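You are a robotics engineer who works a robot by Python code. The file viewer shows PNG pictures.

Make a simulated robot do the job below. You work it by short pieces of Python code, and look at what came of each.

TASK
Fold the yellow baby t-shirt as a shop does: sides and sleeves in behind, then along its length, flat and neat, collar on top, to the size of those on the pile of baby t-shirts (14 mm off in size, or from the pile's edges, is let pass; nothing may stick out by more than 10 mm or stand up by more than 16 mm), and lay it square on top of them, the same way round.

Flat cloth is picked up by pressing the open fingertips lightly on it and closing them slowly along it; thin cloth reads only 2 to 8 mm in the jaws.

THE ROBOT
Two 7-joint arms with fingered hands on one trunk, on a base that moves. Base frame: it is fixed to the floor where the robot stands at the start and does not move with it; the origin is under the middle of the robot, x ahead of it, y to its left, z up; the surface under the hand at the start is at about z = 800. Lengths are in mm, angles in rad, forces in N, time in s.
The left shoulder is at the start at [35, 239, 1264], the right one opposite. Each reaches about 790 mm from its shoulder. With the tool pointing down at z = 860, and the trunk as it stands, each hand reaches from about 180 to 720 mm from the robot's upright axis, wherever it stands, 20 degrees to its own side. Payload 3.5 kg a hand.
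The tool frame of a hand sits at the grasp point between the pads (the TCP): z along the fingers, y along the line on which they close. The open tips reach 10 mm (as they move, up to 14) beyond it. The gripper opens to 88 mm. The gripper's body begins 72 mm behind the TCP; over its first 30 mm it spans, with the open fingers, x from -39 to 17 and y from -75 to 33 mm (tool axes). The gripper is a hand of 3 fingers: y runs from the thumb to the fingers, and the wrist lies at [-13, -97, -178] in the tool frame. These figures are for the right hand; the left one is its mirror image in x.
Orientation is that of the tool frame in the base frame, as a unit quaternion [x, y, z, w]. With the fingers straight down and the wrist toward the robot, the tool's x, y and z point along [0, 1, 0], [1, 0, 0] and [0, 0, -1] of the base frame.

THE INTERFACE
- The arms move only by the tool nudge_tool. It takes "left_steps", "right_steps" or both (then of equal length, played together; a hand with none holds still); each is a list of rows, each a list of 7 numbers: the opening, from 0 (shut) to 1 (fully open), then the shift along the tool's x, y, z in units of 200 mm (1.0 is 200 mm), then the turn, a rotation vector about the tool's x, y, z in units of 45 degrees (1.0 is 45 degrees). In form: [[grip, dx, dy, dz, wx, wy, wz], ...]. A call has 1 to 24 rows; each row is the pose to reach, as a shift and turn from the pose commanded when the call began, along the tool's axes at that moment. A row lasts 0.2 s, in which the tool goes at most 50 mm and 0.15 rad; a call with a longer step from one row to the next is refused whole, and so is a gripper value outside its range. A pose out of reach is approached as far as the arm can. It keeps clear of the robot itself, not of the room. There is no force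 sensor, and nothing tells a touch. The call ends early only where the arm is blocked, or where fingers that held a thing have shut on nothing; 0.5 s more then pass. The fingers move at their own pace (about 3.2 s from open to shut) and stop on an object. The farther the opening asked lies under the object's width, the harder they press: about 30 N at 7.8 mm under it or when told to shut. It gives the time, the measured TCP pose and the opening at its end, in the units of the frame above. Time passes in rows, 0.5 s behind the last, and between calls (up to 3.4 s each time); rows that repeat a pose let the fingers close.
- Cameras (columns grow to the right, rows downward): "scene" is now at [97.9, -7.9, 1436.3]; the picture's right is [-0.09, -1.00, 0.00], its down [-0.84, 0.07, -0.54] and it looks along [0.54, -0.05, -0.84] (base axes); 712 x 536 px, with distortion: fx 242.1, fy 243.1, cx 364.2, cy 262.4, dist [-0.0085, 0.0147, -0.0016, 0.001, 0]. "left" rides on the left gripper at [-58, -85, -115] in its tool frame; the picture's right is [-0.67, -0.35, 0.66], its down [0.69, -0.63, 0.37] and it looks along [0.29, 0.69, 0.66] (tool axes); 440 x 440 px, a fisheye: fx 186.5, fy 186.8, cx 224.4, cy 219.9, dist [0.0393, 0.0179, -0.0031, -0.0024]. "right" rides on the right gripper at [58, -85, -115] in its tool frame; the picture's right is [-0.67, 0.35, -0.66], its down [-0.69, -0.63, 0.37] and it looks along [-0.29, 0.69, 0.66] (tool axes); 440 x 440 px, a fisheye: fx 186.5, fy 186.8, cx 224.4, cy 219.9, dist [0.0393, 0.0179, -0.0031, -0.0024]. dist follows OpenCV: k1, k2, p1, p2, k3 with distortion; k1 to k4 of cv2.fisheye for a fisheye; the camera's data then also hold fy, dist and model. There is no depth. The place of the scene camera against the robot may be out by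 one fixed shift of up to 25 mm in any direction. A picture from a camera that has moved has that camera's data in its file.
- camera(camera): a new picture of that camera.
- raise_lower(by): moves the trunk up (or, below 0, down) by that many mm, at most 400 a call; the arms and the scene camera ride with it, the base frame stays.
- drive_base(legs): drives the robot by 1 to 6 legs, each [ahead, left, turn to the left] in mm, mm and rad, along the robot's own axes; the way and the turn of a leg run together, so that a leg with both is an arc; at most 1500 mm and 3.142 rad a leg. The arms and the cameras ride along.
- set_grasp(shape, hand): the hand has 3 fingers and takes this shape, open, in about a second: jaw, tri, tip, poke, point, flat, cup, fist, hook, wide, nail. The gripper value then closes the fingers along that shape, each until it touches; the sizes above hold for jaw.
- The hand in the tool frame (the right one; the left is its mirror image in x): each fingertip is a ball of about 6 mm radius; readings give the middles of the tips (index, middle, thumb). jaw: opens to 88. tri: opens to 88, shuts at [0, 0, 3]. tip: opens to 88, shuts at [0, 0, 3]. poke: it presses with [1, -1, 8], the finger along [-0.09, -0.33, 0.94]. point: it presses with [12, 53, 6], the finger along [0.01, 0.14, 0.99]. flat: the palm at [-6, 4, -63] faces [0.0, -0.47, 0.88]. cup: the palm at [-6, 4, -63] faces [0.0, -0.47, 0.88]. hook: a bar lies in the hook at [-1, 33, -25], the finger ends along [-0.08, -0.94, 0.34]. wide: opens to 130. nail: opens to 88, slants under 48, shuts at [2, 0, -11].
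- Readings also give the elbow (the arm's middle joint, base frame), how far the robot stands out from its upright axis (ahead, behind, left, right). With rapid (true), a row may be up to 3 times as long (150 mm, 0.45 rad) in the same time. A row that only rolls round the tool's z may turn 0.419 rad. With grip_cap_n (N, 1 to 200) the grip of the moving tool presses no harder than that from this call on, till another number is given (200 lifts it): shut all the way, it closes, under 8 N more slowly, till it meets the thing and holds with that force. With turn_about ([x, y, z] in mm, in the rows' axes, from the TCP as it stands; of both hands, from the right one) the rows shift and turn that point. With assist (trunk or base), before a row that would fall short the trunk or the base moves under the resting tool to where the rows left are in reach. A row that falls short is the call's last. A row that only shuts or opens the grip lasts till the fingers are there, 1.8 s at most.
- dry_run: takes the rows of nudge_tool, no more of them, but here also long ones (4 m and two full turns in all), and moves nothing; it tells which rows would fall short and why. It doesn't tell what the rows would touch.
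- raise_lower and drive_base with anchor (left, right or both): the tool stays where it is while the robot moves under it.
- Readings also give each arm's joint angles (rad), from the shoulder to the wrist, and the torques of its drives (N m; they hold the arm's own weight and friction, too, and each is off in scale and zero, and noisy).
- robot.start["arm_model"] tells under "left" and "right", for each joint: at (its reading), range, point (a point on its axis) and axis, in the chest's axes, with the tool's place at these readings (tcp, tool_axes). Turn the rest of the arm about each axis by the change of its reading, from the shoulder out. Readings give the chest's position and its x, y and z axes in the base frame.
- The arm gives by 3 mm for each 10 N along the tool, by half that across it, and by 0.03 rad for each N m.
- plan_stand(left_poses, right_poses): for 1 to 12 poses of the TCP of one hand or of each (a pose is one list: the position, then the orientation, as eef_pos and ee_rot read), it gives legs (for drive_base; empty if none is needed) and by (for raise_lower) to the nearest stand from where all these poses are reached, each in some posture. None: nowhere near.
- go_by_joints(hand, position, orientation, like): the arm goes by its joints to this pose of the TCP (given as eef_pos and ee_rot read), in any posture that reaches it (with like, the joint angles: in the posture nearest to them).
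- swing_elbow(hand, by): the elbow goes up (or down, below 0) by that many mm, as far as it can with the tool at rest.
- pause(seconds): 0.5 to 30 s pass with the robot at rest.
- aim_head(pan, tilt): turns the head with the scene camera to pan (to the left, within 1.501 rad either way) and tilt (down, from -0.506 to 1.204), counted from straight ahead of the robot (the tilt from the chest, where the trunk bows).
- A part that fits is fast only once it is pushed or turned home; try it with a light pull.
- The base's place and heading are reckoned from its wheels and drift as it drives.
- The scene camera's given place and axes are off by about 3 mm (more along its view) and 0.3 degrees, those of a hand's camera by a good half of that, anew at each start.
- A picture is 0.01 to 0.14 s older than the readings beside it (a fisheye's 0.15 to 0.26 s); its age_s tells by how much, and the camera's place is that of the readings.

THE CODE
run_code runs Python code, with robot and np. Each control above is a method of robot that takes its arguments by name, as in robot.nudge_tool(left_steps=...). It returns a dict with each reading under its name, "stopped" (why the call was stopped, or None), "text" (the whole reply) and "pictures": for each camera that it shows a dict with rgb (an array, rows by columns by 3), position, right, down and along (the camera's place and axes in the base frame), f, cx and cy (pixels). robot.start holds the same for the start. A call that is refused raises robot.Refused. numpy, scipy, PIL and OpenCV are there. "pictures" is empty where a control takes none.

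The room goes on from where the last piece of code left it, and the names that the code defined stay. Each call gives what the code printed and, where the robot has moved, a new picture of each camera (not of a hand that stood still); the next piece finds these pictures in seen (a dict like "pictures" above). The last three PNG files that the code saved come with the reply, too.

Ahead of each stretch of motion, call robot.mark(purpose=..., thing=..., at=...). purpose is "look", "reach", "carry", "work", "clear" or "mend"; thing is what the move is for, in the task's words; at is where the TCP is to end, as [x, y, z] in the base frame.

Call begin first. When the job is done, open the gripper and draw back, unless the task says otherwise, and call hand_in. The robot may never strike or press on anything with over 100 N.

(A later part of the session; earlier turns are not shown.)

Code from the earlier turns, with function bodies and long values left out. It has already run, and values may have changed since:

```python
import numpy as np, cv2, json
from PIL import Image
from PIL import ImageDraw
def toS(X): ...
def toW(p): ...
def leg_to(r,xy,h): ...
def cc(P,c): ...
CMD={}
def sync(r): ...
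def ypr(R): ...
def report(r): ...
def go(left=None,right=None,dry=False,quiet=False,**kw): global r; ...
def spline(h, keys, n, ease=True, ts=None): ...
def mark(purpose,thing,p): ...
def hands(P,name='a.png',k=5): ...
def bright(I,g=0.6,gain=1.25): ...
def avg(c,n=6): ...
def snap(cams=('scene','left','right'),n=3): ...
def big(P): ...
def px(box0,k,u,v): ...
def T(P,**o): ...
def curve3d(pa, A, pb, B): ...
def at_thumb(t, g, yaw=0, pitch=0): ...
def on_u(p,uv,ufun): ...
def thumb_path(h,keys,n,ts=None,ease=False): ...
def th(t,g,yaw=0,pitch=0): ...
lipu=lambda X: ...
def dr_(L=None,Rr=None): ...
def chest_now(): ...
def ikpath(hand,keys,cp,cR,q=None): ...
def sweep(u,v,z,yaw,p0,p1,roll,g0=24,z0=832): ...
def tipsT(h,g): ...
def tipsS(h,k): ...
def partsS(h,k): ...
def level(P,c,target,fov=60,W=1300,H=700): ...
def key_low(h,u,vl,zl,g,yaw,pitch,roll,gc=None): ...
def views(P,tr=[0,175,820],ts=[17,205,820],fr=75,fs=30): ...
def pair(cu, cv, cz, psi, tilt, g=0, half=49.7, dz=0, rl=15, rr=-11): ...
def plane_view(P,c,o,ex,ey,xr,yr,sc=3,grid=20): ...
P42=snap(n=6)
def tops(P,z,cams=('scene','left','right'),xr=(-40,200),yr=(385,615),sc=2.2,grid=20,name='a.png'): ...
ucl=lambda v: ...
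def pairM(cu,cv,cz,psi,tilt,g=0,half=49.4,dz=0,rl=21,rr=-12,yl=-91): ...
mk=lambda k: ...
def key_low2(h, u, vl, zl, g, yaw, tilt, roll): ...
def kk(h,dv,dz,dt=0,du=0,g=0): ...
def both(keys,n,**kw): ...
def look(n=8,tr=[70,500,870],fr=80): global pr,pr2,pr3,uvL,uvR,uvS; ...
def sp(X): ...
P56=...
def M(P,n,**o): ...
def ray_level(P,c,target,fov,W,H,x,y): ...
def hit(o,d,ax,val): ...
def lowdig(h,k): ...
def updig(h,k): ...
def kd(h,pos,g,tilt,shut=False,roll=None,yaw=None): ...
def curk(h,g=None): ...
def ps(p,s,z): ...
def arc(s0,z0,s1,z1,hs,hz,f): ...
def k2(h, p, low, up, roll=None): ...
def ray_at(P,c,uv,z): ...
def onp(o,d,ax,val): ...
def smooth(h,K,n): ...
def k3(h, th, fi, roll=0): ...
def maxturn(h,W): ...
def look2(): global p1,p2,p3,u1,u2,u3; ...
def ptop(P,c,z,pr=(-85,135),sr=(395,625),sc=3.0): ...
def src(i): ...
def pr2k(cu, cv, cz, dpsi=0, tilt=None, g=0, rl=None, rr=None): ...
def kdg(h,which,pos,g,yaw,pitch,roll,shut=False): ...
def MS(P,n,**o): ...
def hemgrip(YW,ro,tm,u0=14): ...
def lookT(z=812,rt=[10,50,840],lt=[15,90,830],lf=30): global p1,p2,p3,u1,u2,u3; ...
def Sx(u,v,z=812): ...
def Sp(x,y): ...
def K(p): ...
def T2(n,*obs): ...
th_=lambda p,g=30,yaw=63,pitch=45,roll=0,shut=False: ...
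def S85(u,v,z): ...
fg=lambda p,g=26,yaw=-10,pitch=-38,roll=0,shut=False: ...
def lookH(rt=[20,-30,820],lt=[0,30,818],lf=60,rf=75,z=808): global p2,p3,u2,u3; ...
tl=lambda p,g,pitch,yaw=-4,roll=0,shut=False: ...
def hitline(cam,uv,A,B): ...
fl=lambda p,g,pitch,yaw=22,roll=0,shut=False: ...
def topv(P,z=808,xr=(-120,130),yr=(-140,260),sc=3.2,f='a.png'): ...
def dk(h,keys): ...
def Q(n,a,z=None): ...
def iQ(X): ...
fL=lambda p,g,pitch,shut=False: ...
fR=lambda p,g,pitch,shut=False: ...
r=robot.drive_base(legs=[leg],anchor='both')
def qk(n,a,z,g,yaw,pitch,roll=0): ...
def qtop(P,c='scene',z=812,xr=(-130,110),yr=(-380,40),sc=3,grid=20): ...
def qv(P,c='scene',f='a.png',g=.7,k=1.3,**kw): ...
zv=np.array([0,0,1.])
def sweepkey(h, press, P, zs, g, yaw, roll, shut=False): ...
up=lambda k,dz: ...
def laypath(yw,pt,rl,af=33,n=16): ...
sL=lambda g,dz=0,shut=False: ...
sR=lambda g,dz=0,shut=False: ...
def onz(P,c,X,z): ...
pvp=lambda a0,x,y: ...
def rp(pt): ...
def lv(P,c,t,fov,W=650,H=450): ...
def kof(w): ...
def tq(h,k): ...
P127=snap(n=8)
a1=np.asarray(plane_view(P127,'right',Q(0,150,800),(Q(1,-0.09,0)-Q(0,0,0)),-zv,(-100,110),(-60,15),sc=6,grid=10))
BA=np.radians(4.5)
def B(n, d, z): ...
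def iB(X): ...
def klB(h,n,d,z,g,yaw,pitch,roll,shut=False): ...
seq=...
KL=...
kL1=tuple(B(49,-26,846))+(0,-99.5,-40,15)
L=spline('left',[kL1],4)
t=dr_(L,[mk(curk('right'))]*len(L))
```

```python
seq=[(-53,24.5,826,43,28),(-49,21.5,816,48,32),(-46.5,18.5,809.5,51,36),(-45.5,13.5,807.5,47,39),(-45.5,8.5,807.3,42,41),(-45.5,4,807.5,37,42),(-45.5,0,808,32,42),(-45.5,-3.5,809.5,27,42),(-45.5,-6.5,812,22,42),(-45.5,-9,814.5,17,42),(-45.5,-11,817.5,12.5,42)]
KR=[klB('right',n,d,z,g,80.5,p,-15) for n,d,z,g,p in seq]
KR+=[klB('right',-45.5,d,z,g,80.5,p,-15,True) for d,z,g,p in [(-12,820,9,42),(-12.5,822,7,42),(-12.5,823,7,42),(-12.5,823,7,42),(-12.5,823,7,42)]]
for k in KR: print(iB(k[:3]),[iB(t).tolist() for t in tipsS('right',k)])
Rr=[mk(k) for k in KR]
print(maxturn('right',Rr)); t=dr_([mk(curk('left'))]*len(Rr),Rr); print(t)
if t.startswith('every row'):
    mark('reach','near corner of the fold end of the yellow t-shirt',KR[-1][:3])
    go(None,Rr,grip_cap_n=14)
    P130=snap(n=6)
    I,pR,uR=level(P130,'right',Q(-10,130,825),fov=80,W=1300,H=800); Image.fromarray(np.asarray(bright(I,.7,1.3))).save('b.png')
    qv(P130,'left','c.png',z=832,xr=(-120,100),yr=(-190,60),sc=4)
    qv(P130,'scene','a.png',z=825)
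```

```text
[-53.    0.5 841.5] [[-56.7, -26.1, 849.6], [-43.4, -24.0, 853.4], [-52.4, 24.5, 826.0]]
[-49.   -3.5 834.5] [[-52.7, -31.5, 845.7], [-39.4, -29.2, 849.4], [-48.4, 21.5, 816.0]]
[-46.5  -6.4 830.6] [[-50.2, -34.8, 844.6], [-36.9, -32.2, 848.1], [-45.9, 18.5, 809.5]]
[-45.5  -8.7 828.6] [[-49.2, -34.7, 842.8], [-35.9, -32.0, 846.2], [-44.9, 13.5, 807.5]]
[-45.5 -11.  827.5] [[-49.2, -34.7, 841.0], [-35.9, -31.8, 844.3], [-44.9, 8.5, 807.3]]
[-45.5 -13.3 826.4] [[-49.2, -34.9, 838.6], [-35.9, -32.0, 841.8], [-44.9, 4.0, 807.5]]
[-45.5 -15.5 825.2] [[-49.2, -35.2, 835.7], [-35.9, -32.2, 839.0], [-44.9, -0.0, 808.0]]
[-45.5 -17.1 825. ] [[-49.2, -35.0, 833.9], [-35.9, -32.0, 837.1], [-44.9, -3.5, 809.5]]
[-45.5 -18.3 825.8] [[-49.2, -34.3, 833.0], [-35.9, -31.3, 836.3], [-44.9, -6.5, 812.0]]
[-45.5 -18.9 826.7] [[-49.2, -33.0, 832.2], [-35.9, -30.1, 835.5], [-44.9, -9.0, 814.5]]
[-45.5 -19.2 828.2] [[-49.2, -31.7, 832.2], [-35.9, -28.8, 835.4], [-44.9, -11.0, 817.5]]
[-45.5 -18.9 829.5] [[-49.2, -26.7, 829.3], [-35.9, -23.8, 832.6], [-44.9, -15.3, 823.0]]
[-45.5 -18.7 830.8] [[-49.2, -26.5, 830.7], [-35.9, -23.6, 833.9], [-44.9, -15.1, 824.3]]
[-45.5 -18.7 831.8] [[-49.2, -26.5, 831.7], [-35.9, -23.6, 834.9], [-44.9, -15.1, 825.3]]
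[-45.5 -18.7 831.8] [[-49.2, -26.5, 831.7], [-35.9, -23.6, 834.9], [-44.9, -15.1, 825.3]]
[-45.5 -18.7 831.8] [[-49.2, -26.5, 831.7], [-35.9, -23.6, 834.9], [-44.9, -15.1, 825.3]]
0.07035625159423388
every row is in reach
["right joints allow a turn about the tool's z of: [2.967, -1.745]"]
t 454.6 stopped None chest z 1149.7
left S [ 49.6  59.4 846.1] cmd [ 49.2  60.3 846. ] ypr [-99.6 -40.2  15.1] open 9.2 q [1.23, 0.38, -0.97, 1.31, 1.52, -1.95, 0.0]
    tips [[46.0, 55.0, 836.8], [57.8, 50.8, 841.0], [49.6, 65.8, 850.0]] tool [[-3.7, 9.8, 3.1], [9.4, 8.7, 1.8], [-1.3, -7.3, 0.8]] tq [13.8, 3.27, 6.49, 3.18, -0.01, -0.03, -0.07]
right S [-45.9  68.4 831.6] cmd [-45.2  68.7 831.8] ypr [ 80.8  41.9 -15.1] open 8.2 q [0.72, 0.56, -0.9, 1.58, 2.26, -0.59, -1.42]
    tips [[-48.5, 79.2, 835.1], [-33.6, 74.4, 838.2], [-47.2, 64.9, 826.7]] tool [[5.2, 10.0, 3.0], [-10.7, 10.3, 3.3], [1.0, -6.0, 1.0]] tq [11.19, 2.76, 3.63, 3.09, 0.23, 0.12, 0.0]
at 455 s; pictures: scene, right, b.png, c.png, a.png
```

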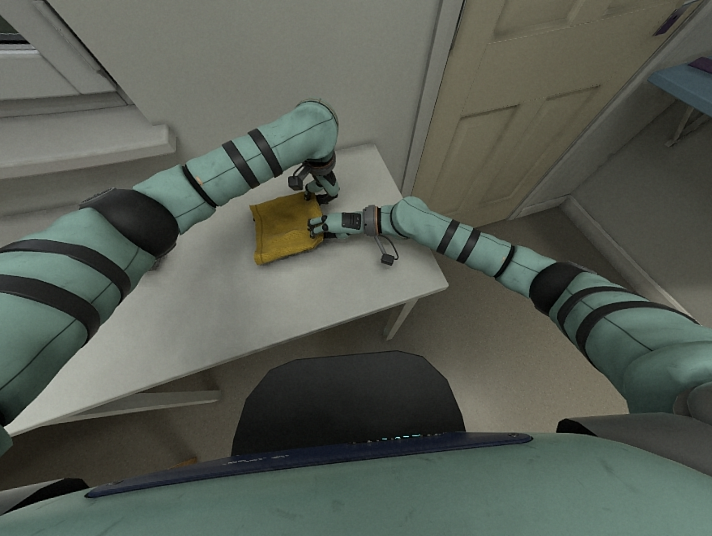

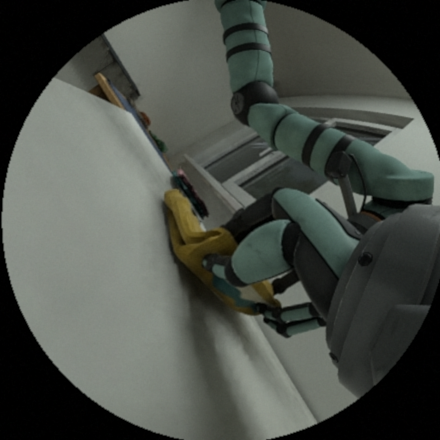

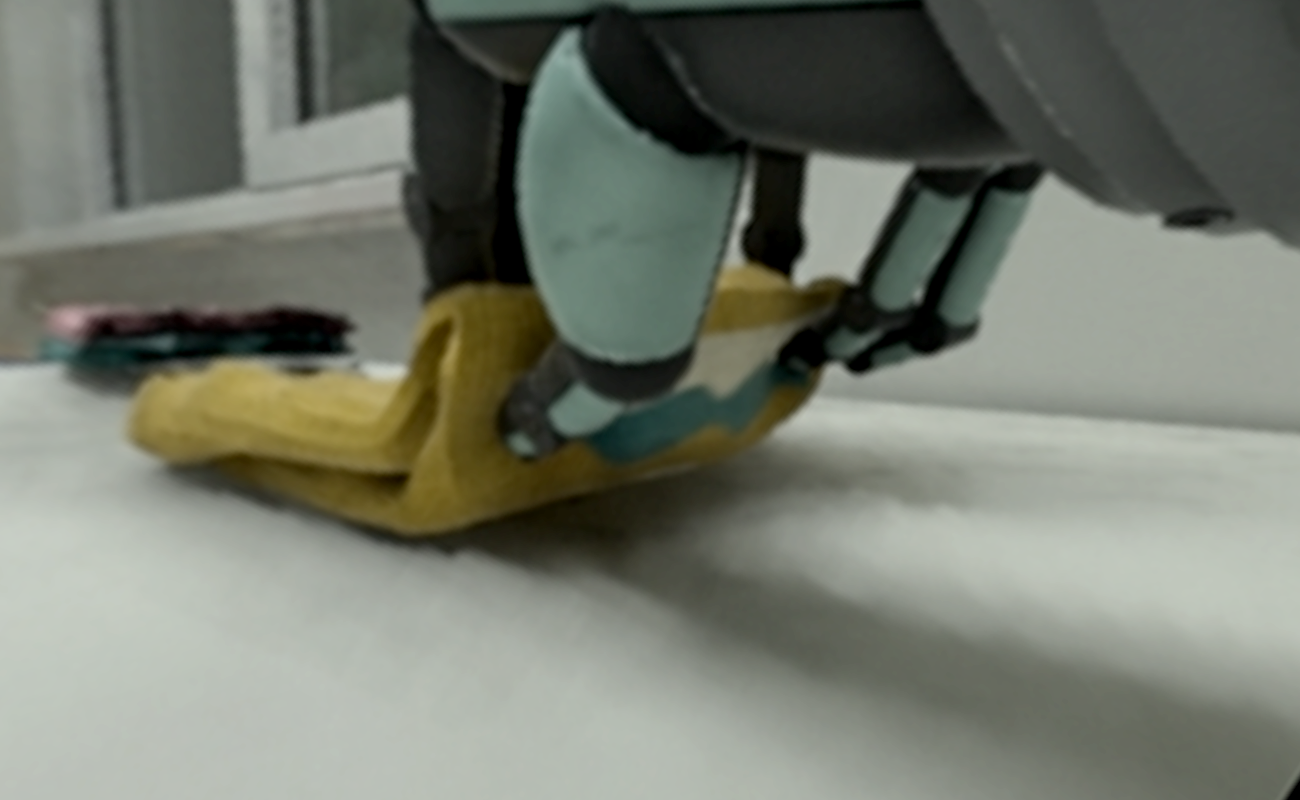

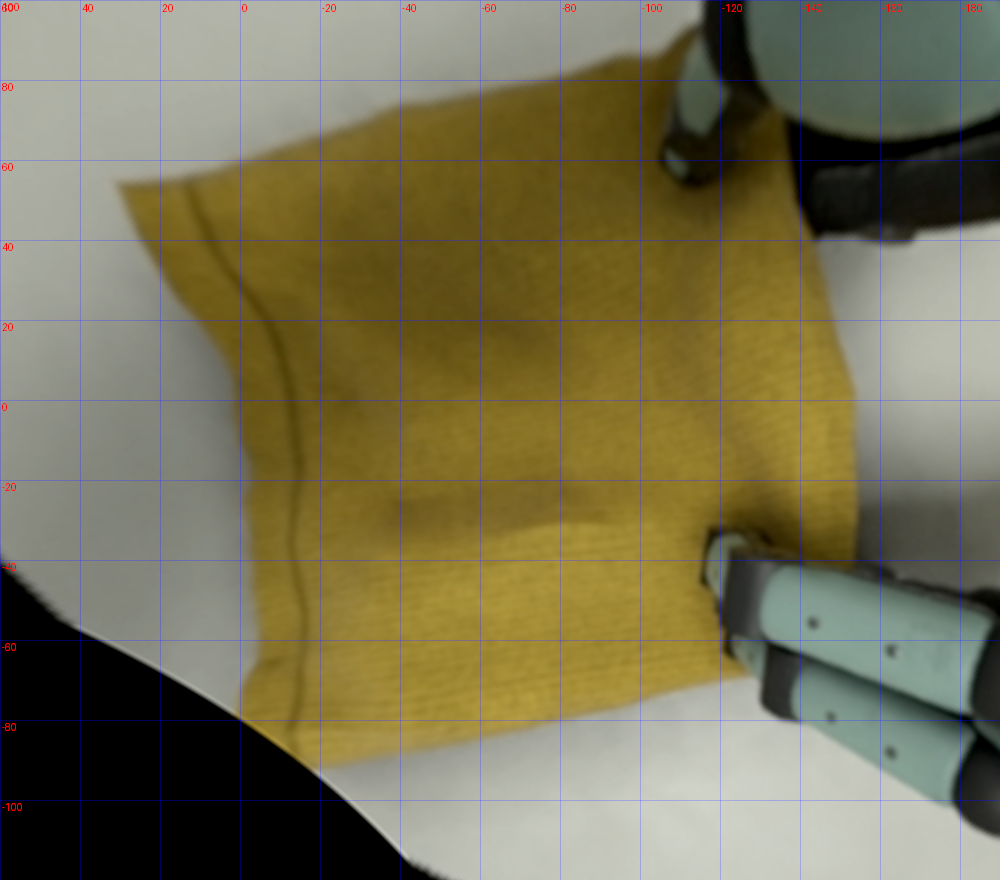

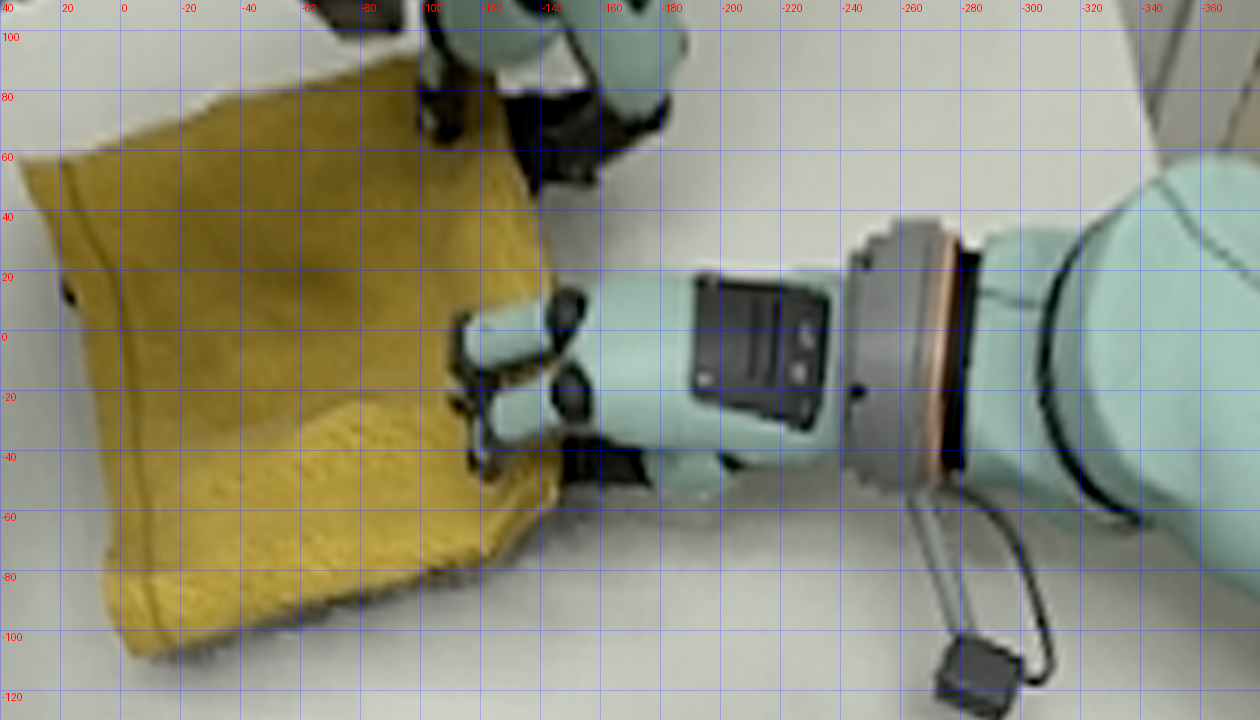

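```python
def pk(cu,cv,cz,psi,yaw,tilt,dz=0,half=47.6,rl=15,rr=-13,g=0):
    # psi: direction of the line between the hands; yaw: hands' heading; tilt>0: pointing toward +v; dz: left higher by 2*dz
    hh=np.sqrt(half**2-dz**2); e=np.array([np.cos(np.radians(psi)),np.sin(np.radians(psi))])*hh
    return (cu+e[0],cv+e[1],cz+dz,g,-90+yaw,-tilt,rl),(cu-e[0],cv-e[1],cz-dz,g,90+yaw,tilt,rr)
ks=[pk(5,72,876,-6,-9.5,40,dz=3.5,half=47.8,rr=-14),pk(11,84,932,-7,-8.5,33,dz=0.5,half=47.8),pk(17,92,988,-7,-7.5,8,dz=-0.5,half=47.8,rl=16,rr=-12),pk(22,95,1032,-6.5,-6.5,-26,dz=-1,half=47.8,rl=17,rr=-11)]
ts=[0,.2,.42,.68,1]
L=spline('left',[k[0] for k in ks],18,ts=ts,ease=False); Rr=spline('right',[k[1] for k in ks],18,ts=ts,ease=False)
for a,b in zip(L,Rr): print(toS(a[0]).round(),ypr(a[1]).round(),toS(b[0]).round(),ypr(b[1]).round(),round(np.linalg.norm(a[0]-b[0]),1))
print(maxturn('left',L),maxturn('right',Rr)); t=dr_(L,Rr); print(t)
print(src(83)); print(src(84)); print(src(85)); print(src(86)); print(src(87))
```

```text
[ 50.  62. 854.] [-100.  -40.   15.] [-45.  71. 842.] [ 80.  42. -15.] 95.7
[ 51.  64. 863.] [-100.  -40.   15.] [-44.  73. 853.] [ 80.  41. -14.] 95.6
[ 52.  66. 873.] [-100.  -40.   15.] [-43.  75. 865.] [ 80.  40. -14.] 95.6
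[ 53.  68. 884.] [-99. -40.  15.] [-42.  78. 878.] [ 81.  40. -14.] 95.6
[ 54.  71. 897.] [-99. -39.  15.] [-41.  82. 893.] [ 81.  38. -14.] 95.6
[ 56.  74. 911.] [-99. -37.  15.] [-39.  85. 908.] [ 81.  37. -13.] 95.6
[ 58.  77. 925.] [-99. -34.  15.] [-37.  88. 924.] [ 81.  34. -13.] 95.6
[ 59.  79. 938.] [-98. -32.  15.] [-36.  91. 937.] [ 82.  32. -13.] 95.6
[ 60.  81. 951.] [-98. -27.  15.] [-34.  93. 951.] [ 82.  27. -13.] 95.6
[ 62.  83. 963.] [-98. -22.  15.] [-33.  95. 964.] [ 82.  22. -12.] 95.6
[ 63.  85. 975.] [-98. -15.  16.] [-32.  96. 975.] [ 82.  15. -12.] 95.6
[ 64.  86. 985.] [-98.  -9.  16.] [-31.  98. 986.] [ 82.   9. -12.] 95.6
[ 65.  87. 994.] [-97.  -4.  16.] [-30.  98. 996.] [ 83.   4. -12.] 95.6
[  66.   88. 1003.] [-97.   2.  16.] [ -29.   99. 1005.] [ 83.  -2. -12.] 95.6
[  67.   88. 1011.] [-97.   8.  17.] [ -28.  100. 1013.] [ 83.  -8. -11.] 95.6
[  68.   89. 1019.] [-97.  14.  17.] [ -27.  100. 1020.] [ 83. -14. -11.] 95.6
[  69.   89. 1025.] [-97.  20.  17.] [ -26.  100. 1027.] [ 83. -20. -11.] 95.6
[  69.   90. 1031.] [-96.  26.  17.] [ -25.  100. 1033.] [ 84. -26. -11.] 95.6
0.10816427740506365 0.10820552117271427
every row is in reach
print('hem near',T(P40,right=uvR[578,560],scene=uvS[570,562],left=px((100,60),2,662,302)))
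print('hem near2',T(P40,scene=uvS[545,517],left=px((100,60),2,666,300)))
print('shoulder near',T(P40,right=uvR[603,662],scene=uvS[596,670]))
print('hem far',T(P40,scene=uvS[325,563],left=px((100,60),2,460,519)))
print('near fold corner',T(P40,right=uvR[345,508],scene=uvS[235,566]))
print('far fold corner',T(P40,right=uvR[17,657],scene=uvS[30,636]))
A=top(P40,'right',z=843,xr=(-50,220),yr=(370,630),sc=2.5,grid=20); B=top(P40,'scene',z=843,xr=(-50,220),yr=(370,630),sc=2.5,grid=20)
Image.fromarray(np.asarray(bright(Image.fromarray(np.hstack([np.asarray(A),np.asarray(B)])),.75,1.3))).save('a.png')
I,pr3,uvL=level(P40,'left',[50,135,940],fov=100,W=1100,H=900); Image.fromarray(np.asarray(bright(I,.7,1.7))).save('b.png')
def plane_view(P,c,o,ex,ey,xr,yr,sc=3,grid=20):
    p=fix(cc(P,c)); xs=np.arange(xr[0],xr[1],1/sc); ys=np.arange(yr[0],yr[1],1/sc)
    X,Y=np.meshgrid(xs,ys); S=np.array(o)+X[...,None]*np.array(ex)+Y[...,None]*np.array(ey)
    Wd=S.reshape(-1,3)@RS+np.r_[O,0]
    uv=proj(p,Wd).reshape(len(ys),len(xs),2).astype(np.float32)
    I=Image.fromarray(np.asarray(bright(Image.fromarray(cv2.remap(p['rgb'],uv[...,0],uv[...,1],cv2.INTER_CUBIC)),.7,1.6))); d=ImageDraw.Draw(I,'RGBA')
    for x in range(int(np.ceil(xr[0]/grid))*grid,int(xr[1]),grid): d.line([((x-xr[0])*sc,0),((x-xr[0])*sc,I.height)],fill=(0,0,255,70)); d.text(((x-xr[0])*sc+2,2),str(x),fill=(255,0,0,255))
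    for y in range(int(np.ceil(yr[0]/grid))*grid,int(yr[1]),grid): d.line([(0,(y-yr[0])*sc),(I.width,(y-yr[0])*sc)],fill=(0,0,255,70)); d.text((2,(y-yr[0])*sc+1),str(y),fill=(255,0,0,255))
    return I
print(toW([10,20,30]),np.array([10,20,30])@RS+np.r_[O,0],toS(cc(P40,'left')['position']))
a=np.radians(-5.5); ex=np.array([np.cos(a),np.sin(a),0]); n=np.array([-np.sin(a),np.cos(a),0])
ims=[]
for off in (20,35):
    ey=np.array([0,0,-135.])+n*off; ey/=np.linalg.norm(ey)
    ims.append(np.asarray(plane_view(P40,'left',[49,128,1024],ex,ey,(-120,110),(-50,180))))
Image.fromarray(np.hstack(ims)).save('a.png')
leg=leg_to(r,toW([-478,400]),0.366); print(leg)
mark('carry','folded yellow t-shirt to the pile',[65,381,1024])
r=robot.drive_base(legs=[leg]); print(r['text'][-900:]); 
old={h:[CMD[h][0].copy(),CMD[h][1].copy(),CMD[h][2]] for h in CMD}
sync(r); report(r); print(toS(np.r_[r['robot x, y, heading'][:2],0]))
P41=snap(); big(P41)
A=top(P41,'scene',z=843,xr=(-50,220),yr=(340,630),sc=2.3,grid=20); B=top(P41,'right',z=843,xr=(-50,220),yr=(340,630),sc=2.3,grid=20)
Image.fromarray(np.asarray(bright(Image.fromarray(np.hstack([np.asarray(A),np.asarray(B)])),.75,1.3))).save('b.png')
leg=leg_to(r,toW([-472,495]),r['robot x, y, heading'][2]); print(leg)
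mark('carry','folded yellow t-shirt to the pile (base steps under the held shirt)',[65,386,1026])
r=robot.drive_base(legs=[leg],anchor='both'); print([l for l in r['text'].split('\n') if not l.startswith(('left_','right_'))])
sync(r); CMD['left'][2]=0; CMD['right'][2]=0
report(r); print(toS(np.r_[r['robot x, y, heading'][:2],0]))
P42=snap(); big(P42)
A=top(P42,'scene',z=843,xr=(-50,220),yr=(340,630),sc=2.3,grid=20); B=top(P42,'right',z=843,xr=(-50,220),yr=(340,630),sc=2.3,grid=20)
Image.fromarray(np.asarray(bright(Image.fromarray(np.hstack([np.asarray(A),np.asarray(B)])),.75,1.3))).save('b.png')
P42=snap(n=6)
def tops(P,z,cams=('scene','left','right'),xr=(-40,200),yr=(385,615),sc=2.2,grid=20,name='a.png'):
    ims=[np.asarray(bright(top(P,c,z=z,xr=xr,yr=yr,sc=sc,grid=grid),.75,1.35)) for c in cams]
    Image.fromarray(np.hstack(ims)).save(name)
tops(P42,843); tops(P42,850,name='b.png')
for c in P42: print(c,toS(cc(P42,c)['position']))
at 455 s; pictures: scene
```

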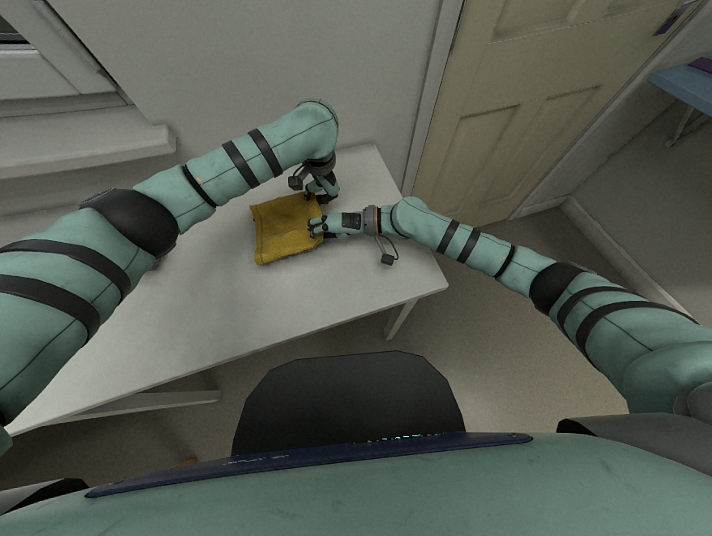

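```python
mark('carry','folded yellow t-shirt, lifted by its fold end to turn it collar up',[22,95,1032])
go(L,Rr)
P131=snap(n=8)
I,pS,uS=level(P131,'scene',[22,95,945],fov=50,W=1000,H=900); Image.fromarray(np.asarray(bright(I,.7,1.35))).save('a.png')
I,pR,uR=level(P131,'right',[22,90,930],fov=75,W=1000,H=900); Image.fromarray(np.asarray(bright(I,.7,1.35))).save('b.png')
I,pL,uL=level(P131,'left',[22,100,940],fov=95,W=1100,H=900); Image.fromarray(np.asarray(bright(I,.6,1.6))).save('c.png')
for c in ('left','right','scene'): print(c,toS(cc(P131,c)['position']))
```

```text
["left joints allow a turn about the tool's z of: [2.793, -1.396]", "right joints allow a turn about the tool's z of: [0.873, -0.873]"]
t 459.4 stopped None chest z 1148.7
left S [  69.3   89.3 1031.2] cmd [  69.5   89.6 1031. ] ypr [-96.6  26.   17. ] open 8.9 q [0.87, 0.61, -0.17, 1.71, 1.86, -1.47, -0.37]
    tips [[65.5, 79.0, 1031.9], [77.9, 80.8, 1035.9], [69.6, 94.4, 1027.3]] tool [[-3.7, 9.8, 3.1], [9.4, 8.7, 1.8], [-0.6, -6.3, 1.1]] tq [12.23, 5.14, 5.48, 3.88, 0.43, 0.49, 0.01]
right S [ -25.8  100.2 1032.6] cmd [ -25.5  100.4 1033. ] ypr [ 83.6 -25.8 -11. ] open 6.9 q [2.2, 0.41, -1.72, 1.41, 2.41, -1.22, -0.15]
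    tips [[-29.7, 106.7, 1025.1], [-15.7, 106.8, 1027.9], [-28.8, 93.4, 1033.5]] tool [[5.3, 8.7, 3.2], [-8.9, 9.0, 2.6], [2.7, -6.8, 1.8]] tq [13.84, 5.86, 3.93, -2.71, -0.08, 0.01, -0.05]
left [  -2.9  218.5 1075.3]
right [-109.9   78.4 1162.8]
scene [-362.8   73.7 1293.8]
at 460 s; pictures: scene, right, left, a.png, b.png, c.png
```

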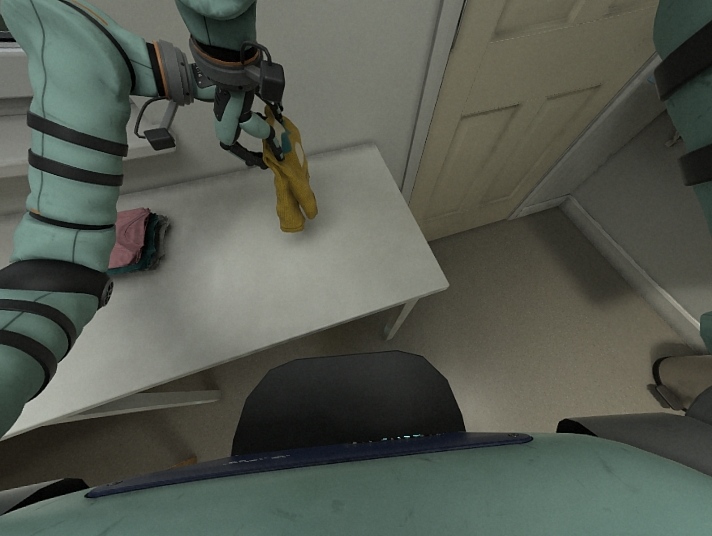

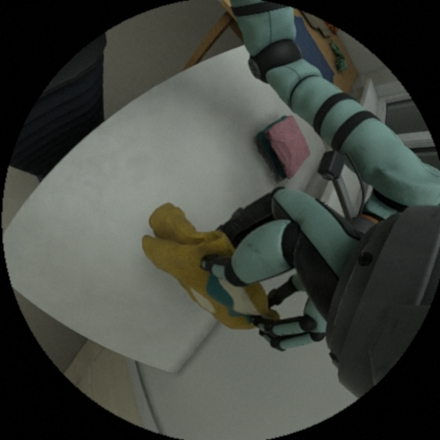

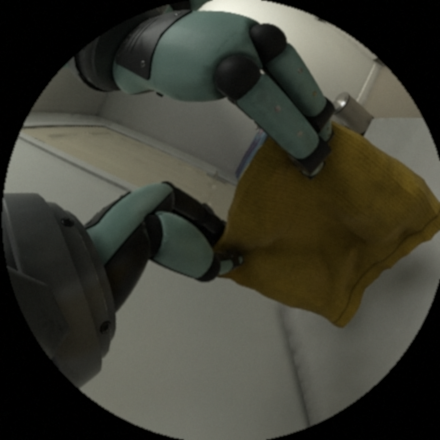

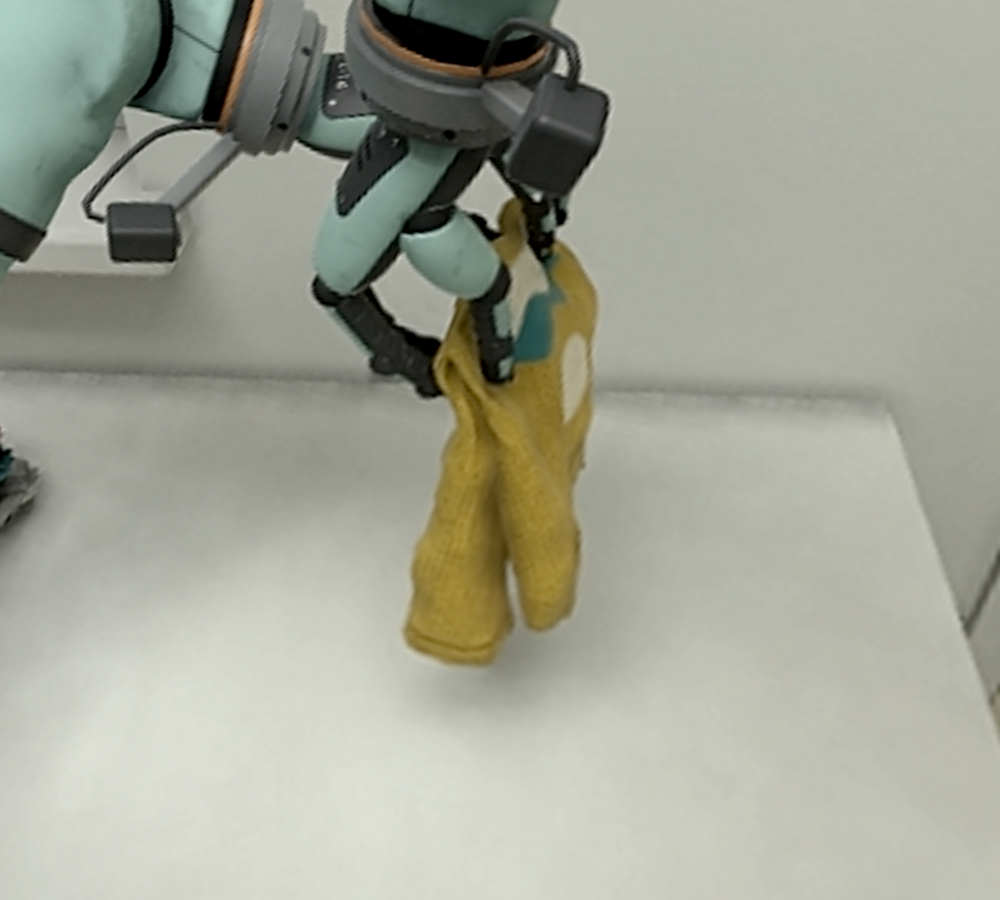

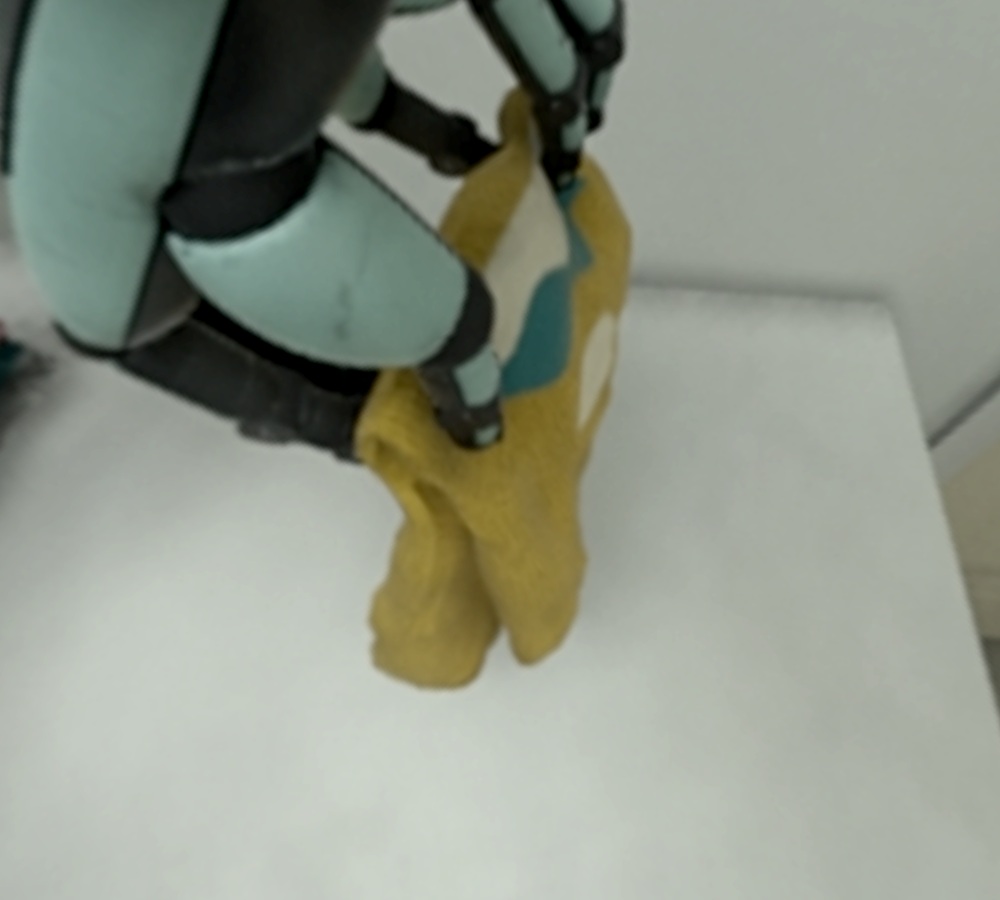

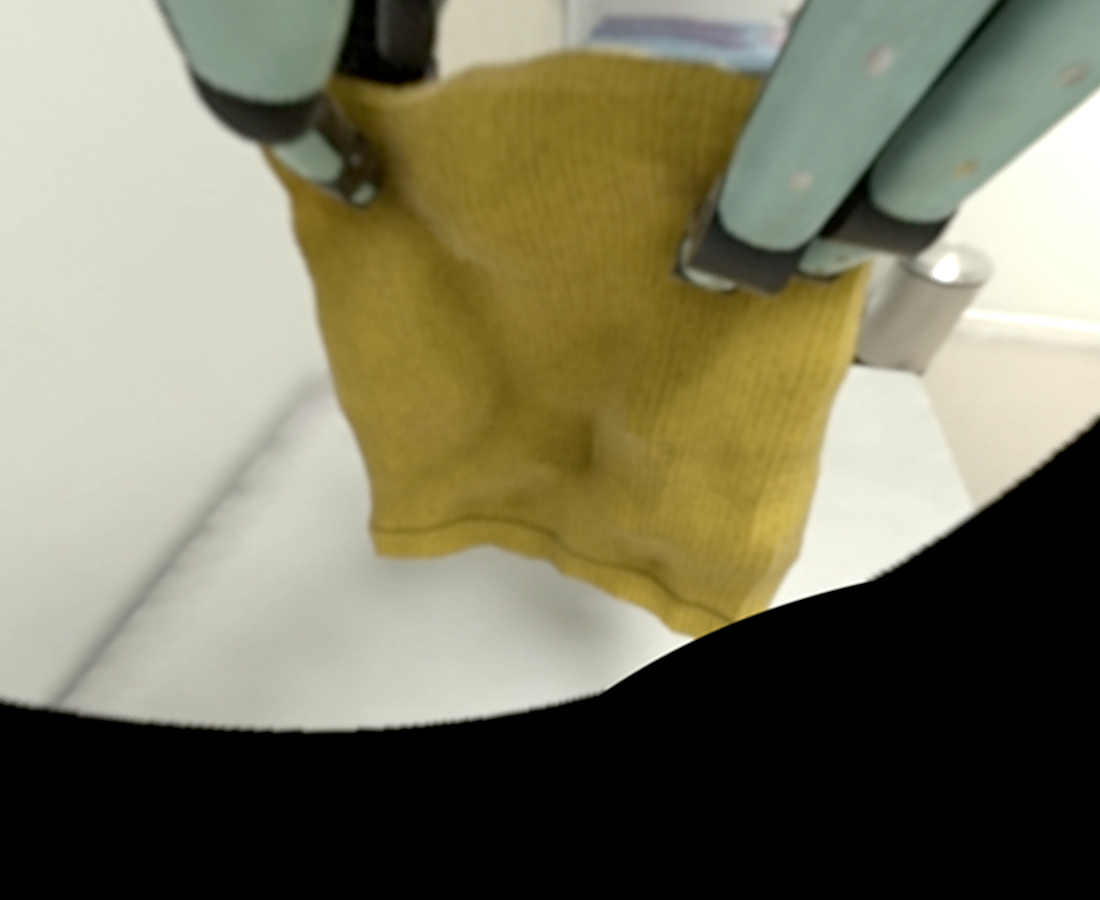

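```python
P=P131
MS(P,'hem near bottom',scene=uS[663,470],right=uR[686,440])
MS(P,'hem near +v side',scene=uS[636,405],right=uR[660,373])
MS(P,'hem near -v side',scene=uS[655,495],right=uR[676,478])
MS(P,'shoulder near',scene=uS[629,537],right=uR[662,528])
MS(P,'near fold corner',scene=uS[355,441],right=uR[440,366])
MS(P,'far fold corner',scene=uS[203,512],right=uR[93,516])
MS(P,'teal near low corner',scene=uS[357,549],right=uR[382,556])
MS(P,'spot bottom',scene=uS[422,570],right=uR[428,583])
MS(P,'spot top',scene=uS[336,578],right=uR[314,607])
MS(P,'hem far corner?',scene=uS[560,413],left=uL[555,379])
a=np.radians(-6.5); ex=np.array([np.cos(a),np.sin(a),0]); n_=np.array([-np.sin(a),np.cos(a),0])
ims=[]
for off in (10,28):
    ey=np.array([0,0,-140.])+n_*off; ey/=np.linalg.norm(ey)
    ims.append(np.asarray(plane_view(P,'left',[22,97,1032],ex,ey,(-120,110),(-50,190),grid=10)))
Image.fromarray(np.hstack(ims)).save('a.png')
ims=[np.asarray(plane_view(P,c,[-55,0,0],np.array([0,-1.,0]),np.array([0,0,-1.]),(-170,-30),(-1070,-850),sc=4,grid=10)) for c in ('scene','right')]
Image.fromarray(np.hstack(ims)).save('b.png')
```

```text
hem near bottom [-66. 105. 893.] err 0.6
hem near +v side [-60.1 133.1 902.6] err 0.4
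hem near -v side [-60.8  92.1 892.6] err 0.3
shoulder near [-56.9  73.1 908.2] err 0.4
near fold corner [ -47.5  111.6 1053.5] err 1.8
far fold corner [  82.7   91.6 1044.4] err 0.9
teal near low corner [ -13.5   72.9 1029.2] err 0.1
spot bottom [  4.3  61.8 979.8] err 0.6
spot top [  22.8   59.4 1014.3] err 1.2
hem far corner? [ 75.6 132.3 848.9] err 28.9
at 460 s; pictures: a.png, b.png
```

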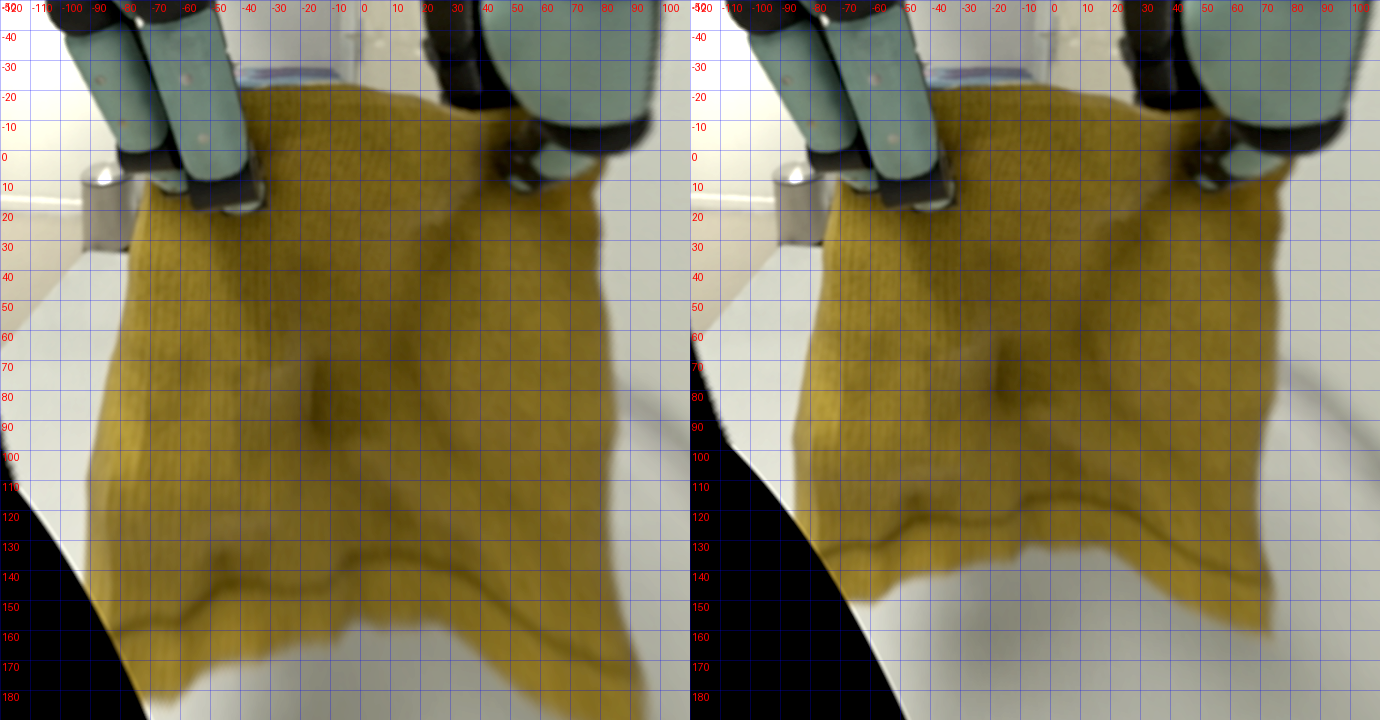

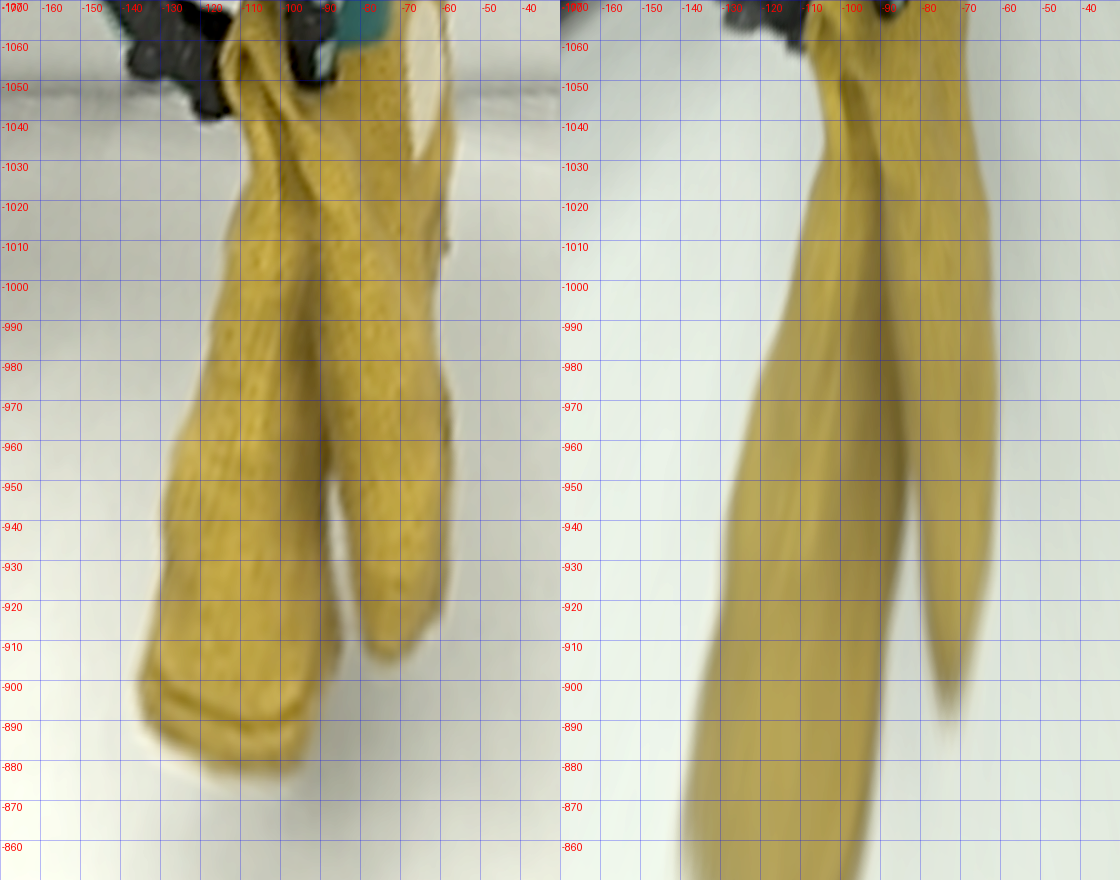

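```python
def baseS(): return np.r_[toS(np.r_[r['robot x, y, heading'][:2],0])[:2],r['robot x, y, heading'][2]]
print(baseS())
leg=leg_to(r,toW([-522,178,0])[:2],0.365); print(leg)
mark('carry','folded yellow t-shirt to the pile (base turns square under the held shirt)',[22,95,1032])
r=robot.drive_base(legs=[leg],anchor='both'); print([l for l in r['text'].split('\n') if not l.startswith(('left_','right_'))])
sync(r); CMD['left'][2]=0; CMD['right'][2]=0
report(r); print(baseS())
P132=snap(n=4); big(P132)
```

```text
[-499.9  127.5    0.1]
[-28.017210161860422, 47.60140887279608, 0.239]
['time_s: 463.1', 'trunk travel left (down, up): [-226.0, 229.0]', 'robot x, y, heading: [128.3, -225.6, 0.359]', 'stands out: [620.0, 250.0, 310.0, 380.0]', 'chest position: [143.5, -220.1, 1148.6]', 'chest axes: [[0.9256, 0.3504, -0.1429], [-0.354, 0.9353, 0.0002], [0.1337, 0.0504, 0.9897]]', 'head pan, tilt: [-0.087, 0.962]']
t 463.1 stopped None chest z 1148.6
left S [  68.2   89.2 1031.2] cmd [  68.2   89.2 1031.2] ypr [-96.2  26.2  17. ] open 8.9 q [1.22, 0.23, -0.36, 1.21, 1.79, -1.39, -0.6]
    tips [[64.5, 79.0, 1031.9], [76.9, 80.9, 1036.0], [68.5, 94.3, 1027.3]] tool [[-3.7, 9.8, 3.1], [9.4, 8.7, 1.8], [-0.6, -6.3, 1.1]] tq [14.26, 3.68, 4.92, 4.66, 0.51, 0.49, -0.02]
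right S [ -26.2  100.6 1032.7] cmd [ -26.2  100.6 1032.7] ypr [ 83.5 -26.4 -10.7] open 6.9 q [2.18, 0.84, -1.86, 1.7, 2.33, -1.17, -0.1]
    tips [[-30.2, 107.0, 1025.1], [-16.2, 107.2, 1027.9], [-29.3, 93.8, 1033.7]] tool [[5.3, 8.7, 3.2], [-8.9, 9.0, 2.6], [2.7, -6.8, 1.8]] tq [13.74, 3.12, 4.06, -2.58, -0.07, 0.02, -0.03]
[-521.7  175.6    0.4]
at 463 s; pictures: scene, a.png
```

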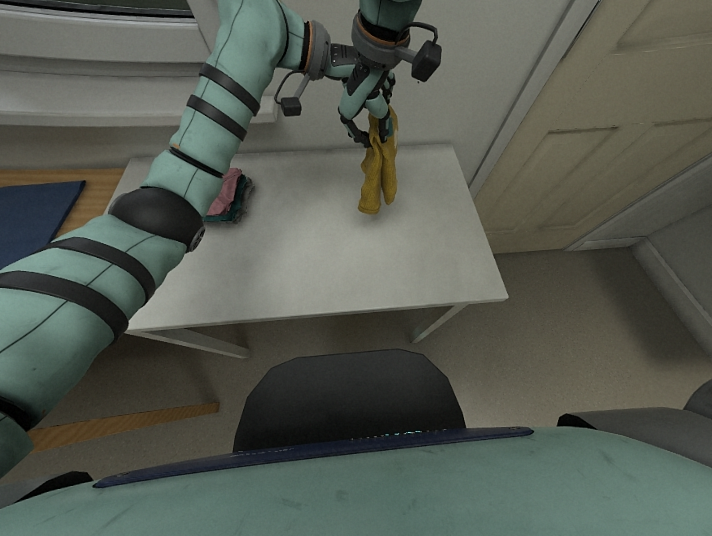

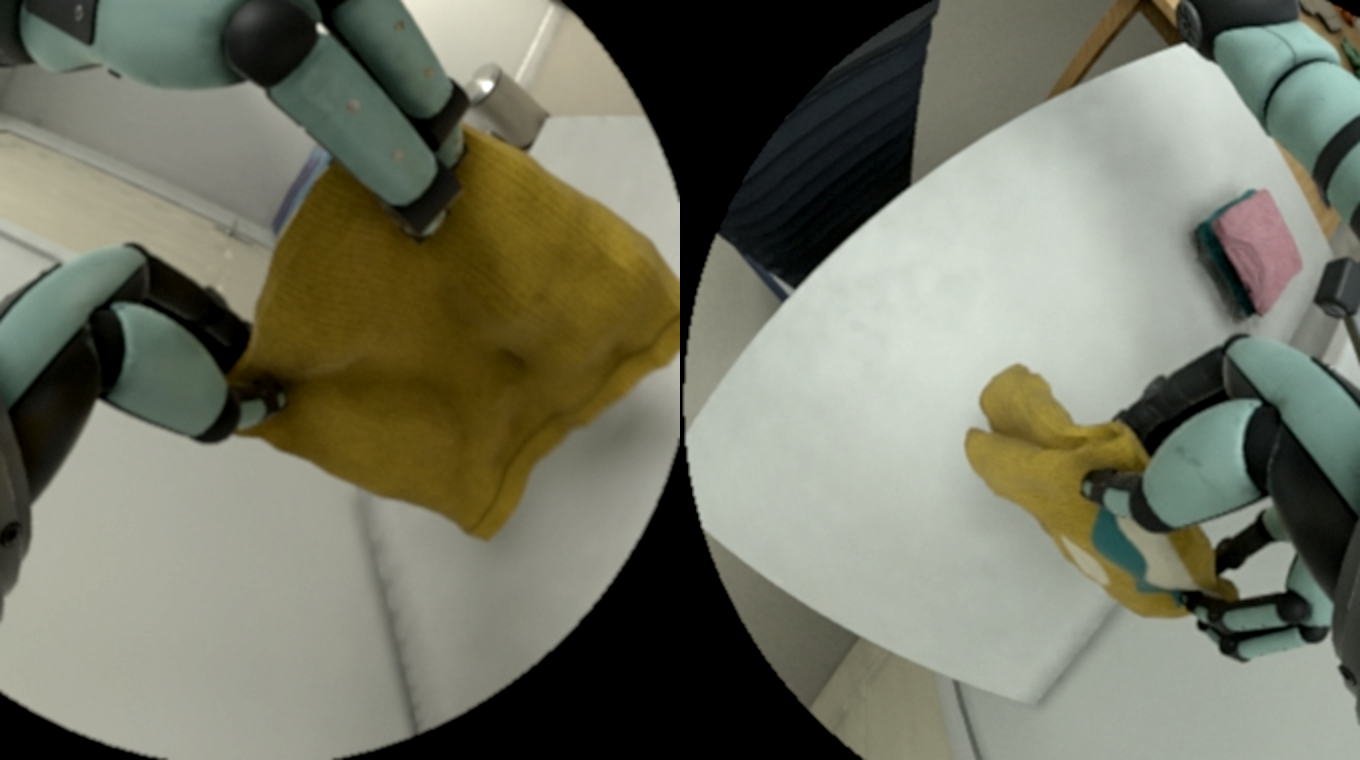

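```python
leg=leg_to(r,toW([-472,496,0])[:2],0.365); print(leg)
mark('carry','folded yellow t-shirt to the pile',[70,418,1032])
r=robot.drive_base(legs=[leg]); print([l for l in r['text'].split('\n') if not l.startswith(('left_','right_'))])
sync(r); CMD['left'][2]=0; CMD['right'][2]=0
report(r); print(baseS())
P133=snap(n=8); big(P133)
Image.fromarray(np.hstack([ptop(P42,'scene',846),ptop(P133,'scene',846)])).save('b.png')
Image.fromarray(np.hstack([ptop(P133,'left',846),ptop(P133,'right',846)])).save('c.png')
```

```text
[48.80741292473752, 320.5771156787874, 0.006000000000000005]
['time_s: 465.7', 'trunk travel left (down, up): [-226.0, 229.0]', 'robot x, y, heading: [56.8, 98.6, 0.366]', 'stands out: [620.0, 250.0, 300.0, 390.0]', 'chest position: [71.3, 103.0, 1148.6]', 'chest axes: [[0.9239, 0.355, -0.1428], [-0.3583, 0.9336, 0.0027], [0.1343, 0.0486, 0.9898]]', 'head pan, tilt: [-0.087, 0.962]']
t 465.7 stopped None chest z 1148.6
left S [ 116.3  419.7 1031.2] cmd [ 116.3  419.7 1031.2] ypr [-96.  26.  17.] open 8.9 q [1.22, 0.23, -0.36, 1.21, 1.79, -1.39, -0.6]
    tips [[112.6, 409.5, 1031.9], [125.0, 411.4, 1035.9], [116.6, 424.9, 1027.3]] tool [[-3.7, 9.8, 3.1], [9.4, 8.7, 1.8], [-0.6, -6.3, 1.1]] tq [13.95, 4.01, 5.12, 4.35, 0.54, 0.47, -0.02]
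right S [  21.7  430.8 1032.5] cmd [  21.7  430.8 1032.5] ypr [ 83.6 -26.2 -10.9] open 6.9 q [2.18, 0.84, -1.86, 1.7, 2.33, -1.17, -0.1]
    tips [[17.8, 437.3, 1024.9], [31.7, 437.4, 1027.7], [18.6, 424.0, 1033.5]] tool [[5.3, 8.7, 3.2], [-8.9, 9.0, 2.6], [2.7, -6.8, 1.8]] tq [14.07, 2.63, 4.17, -2.96, -0.04, 0.05, -0.05]
[-472.8  503.9    0.4]
at 466 s; pictures: scene, right, left, a.png, b.png, c.png
```

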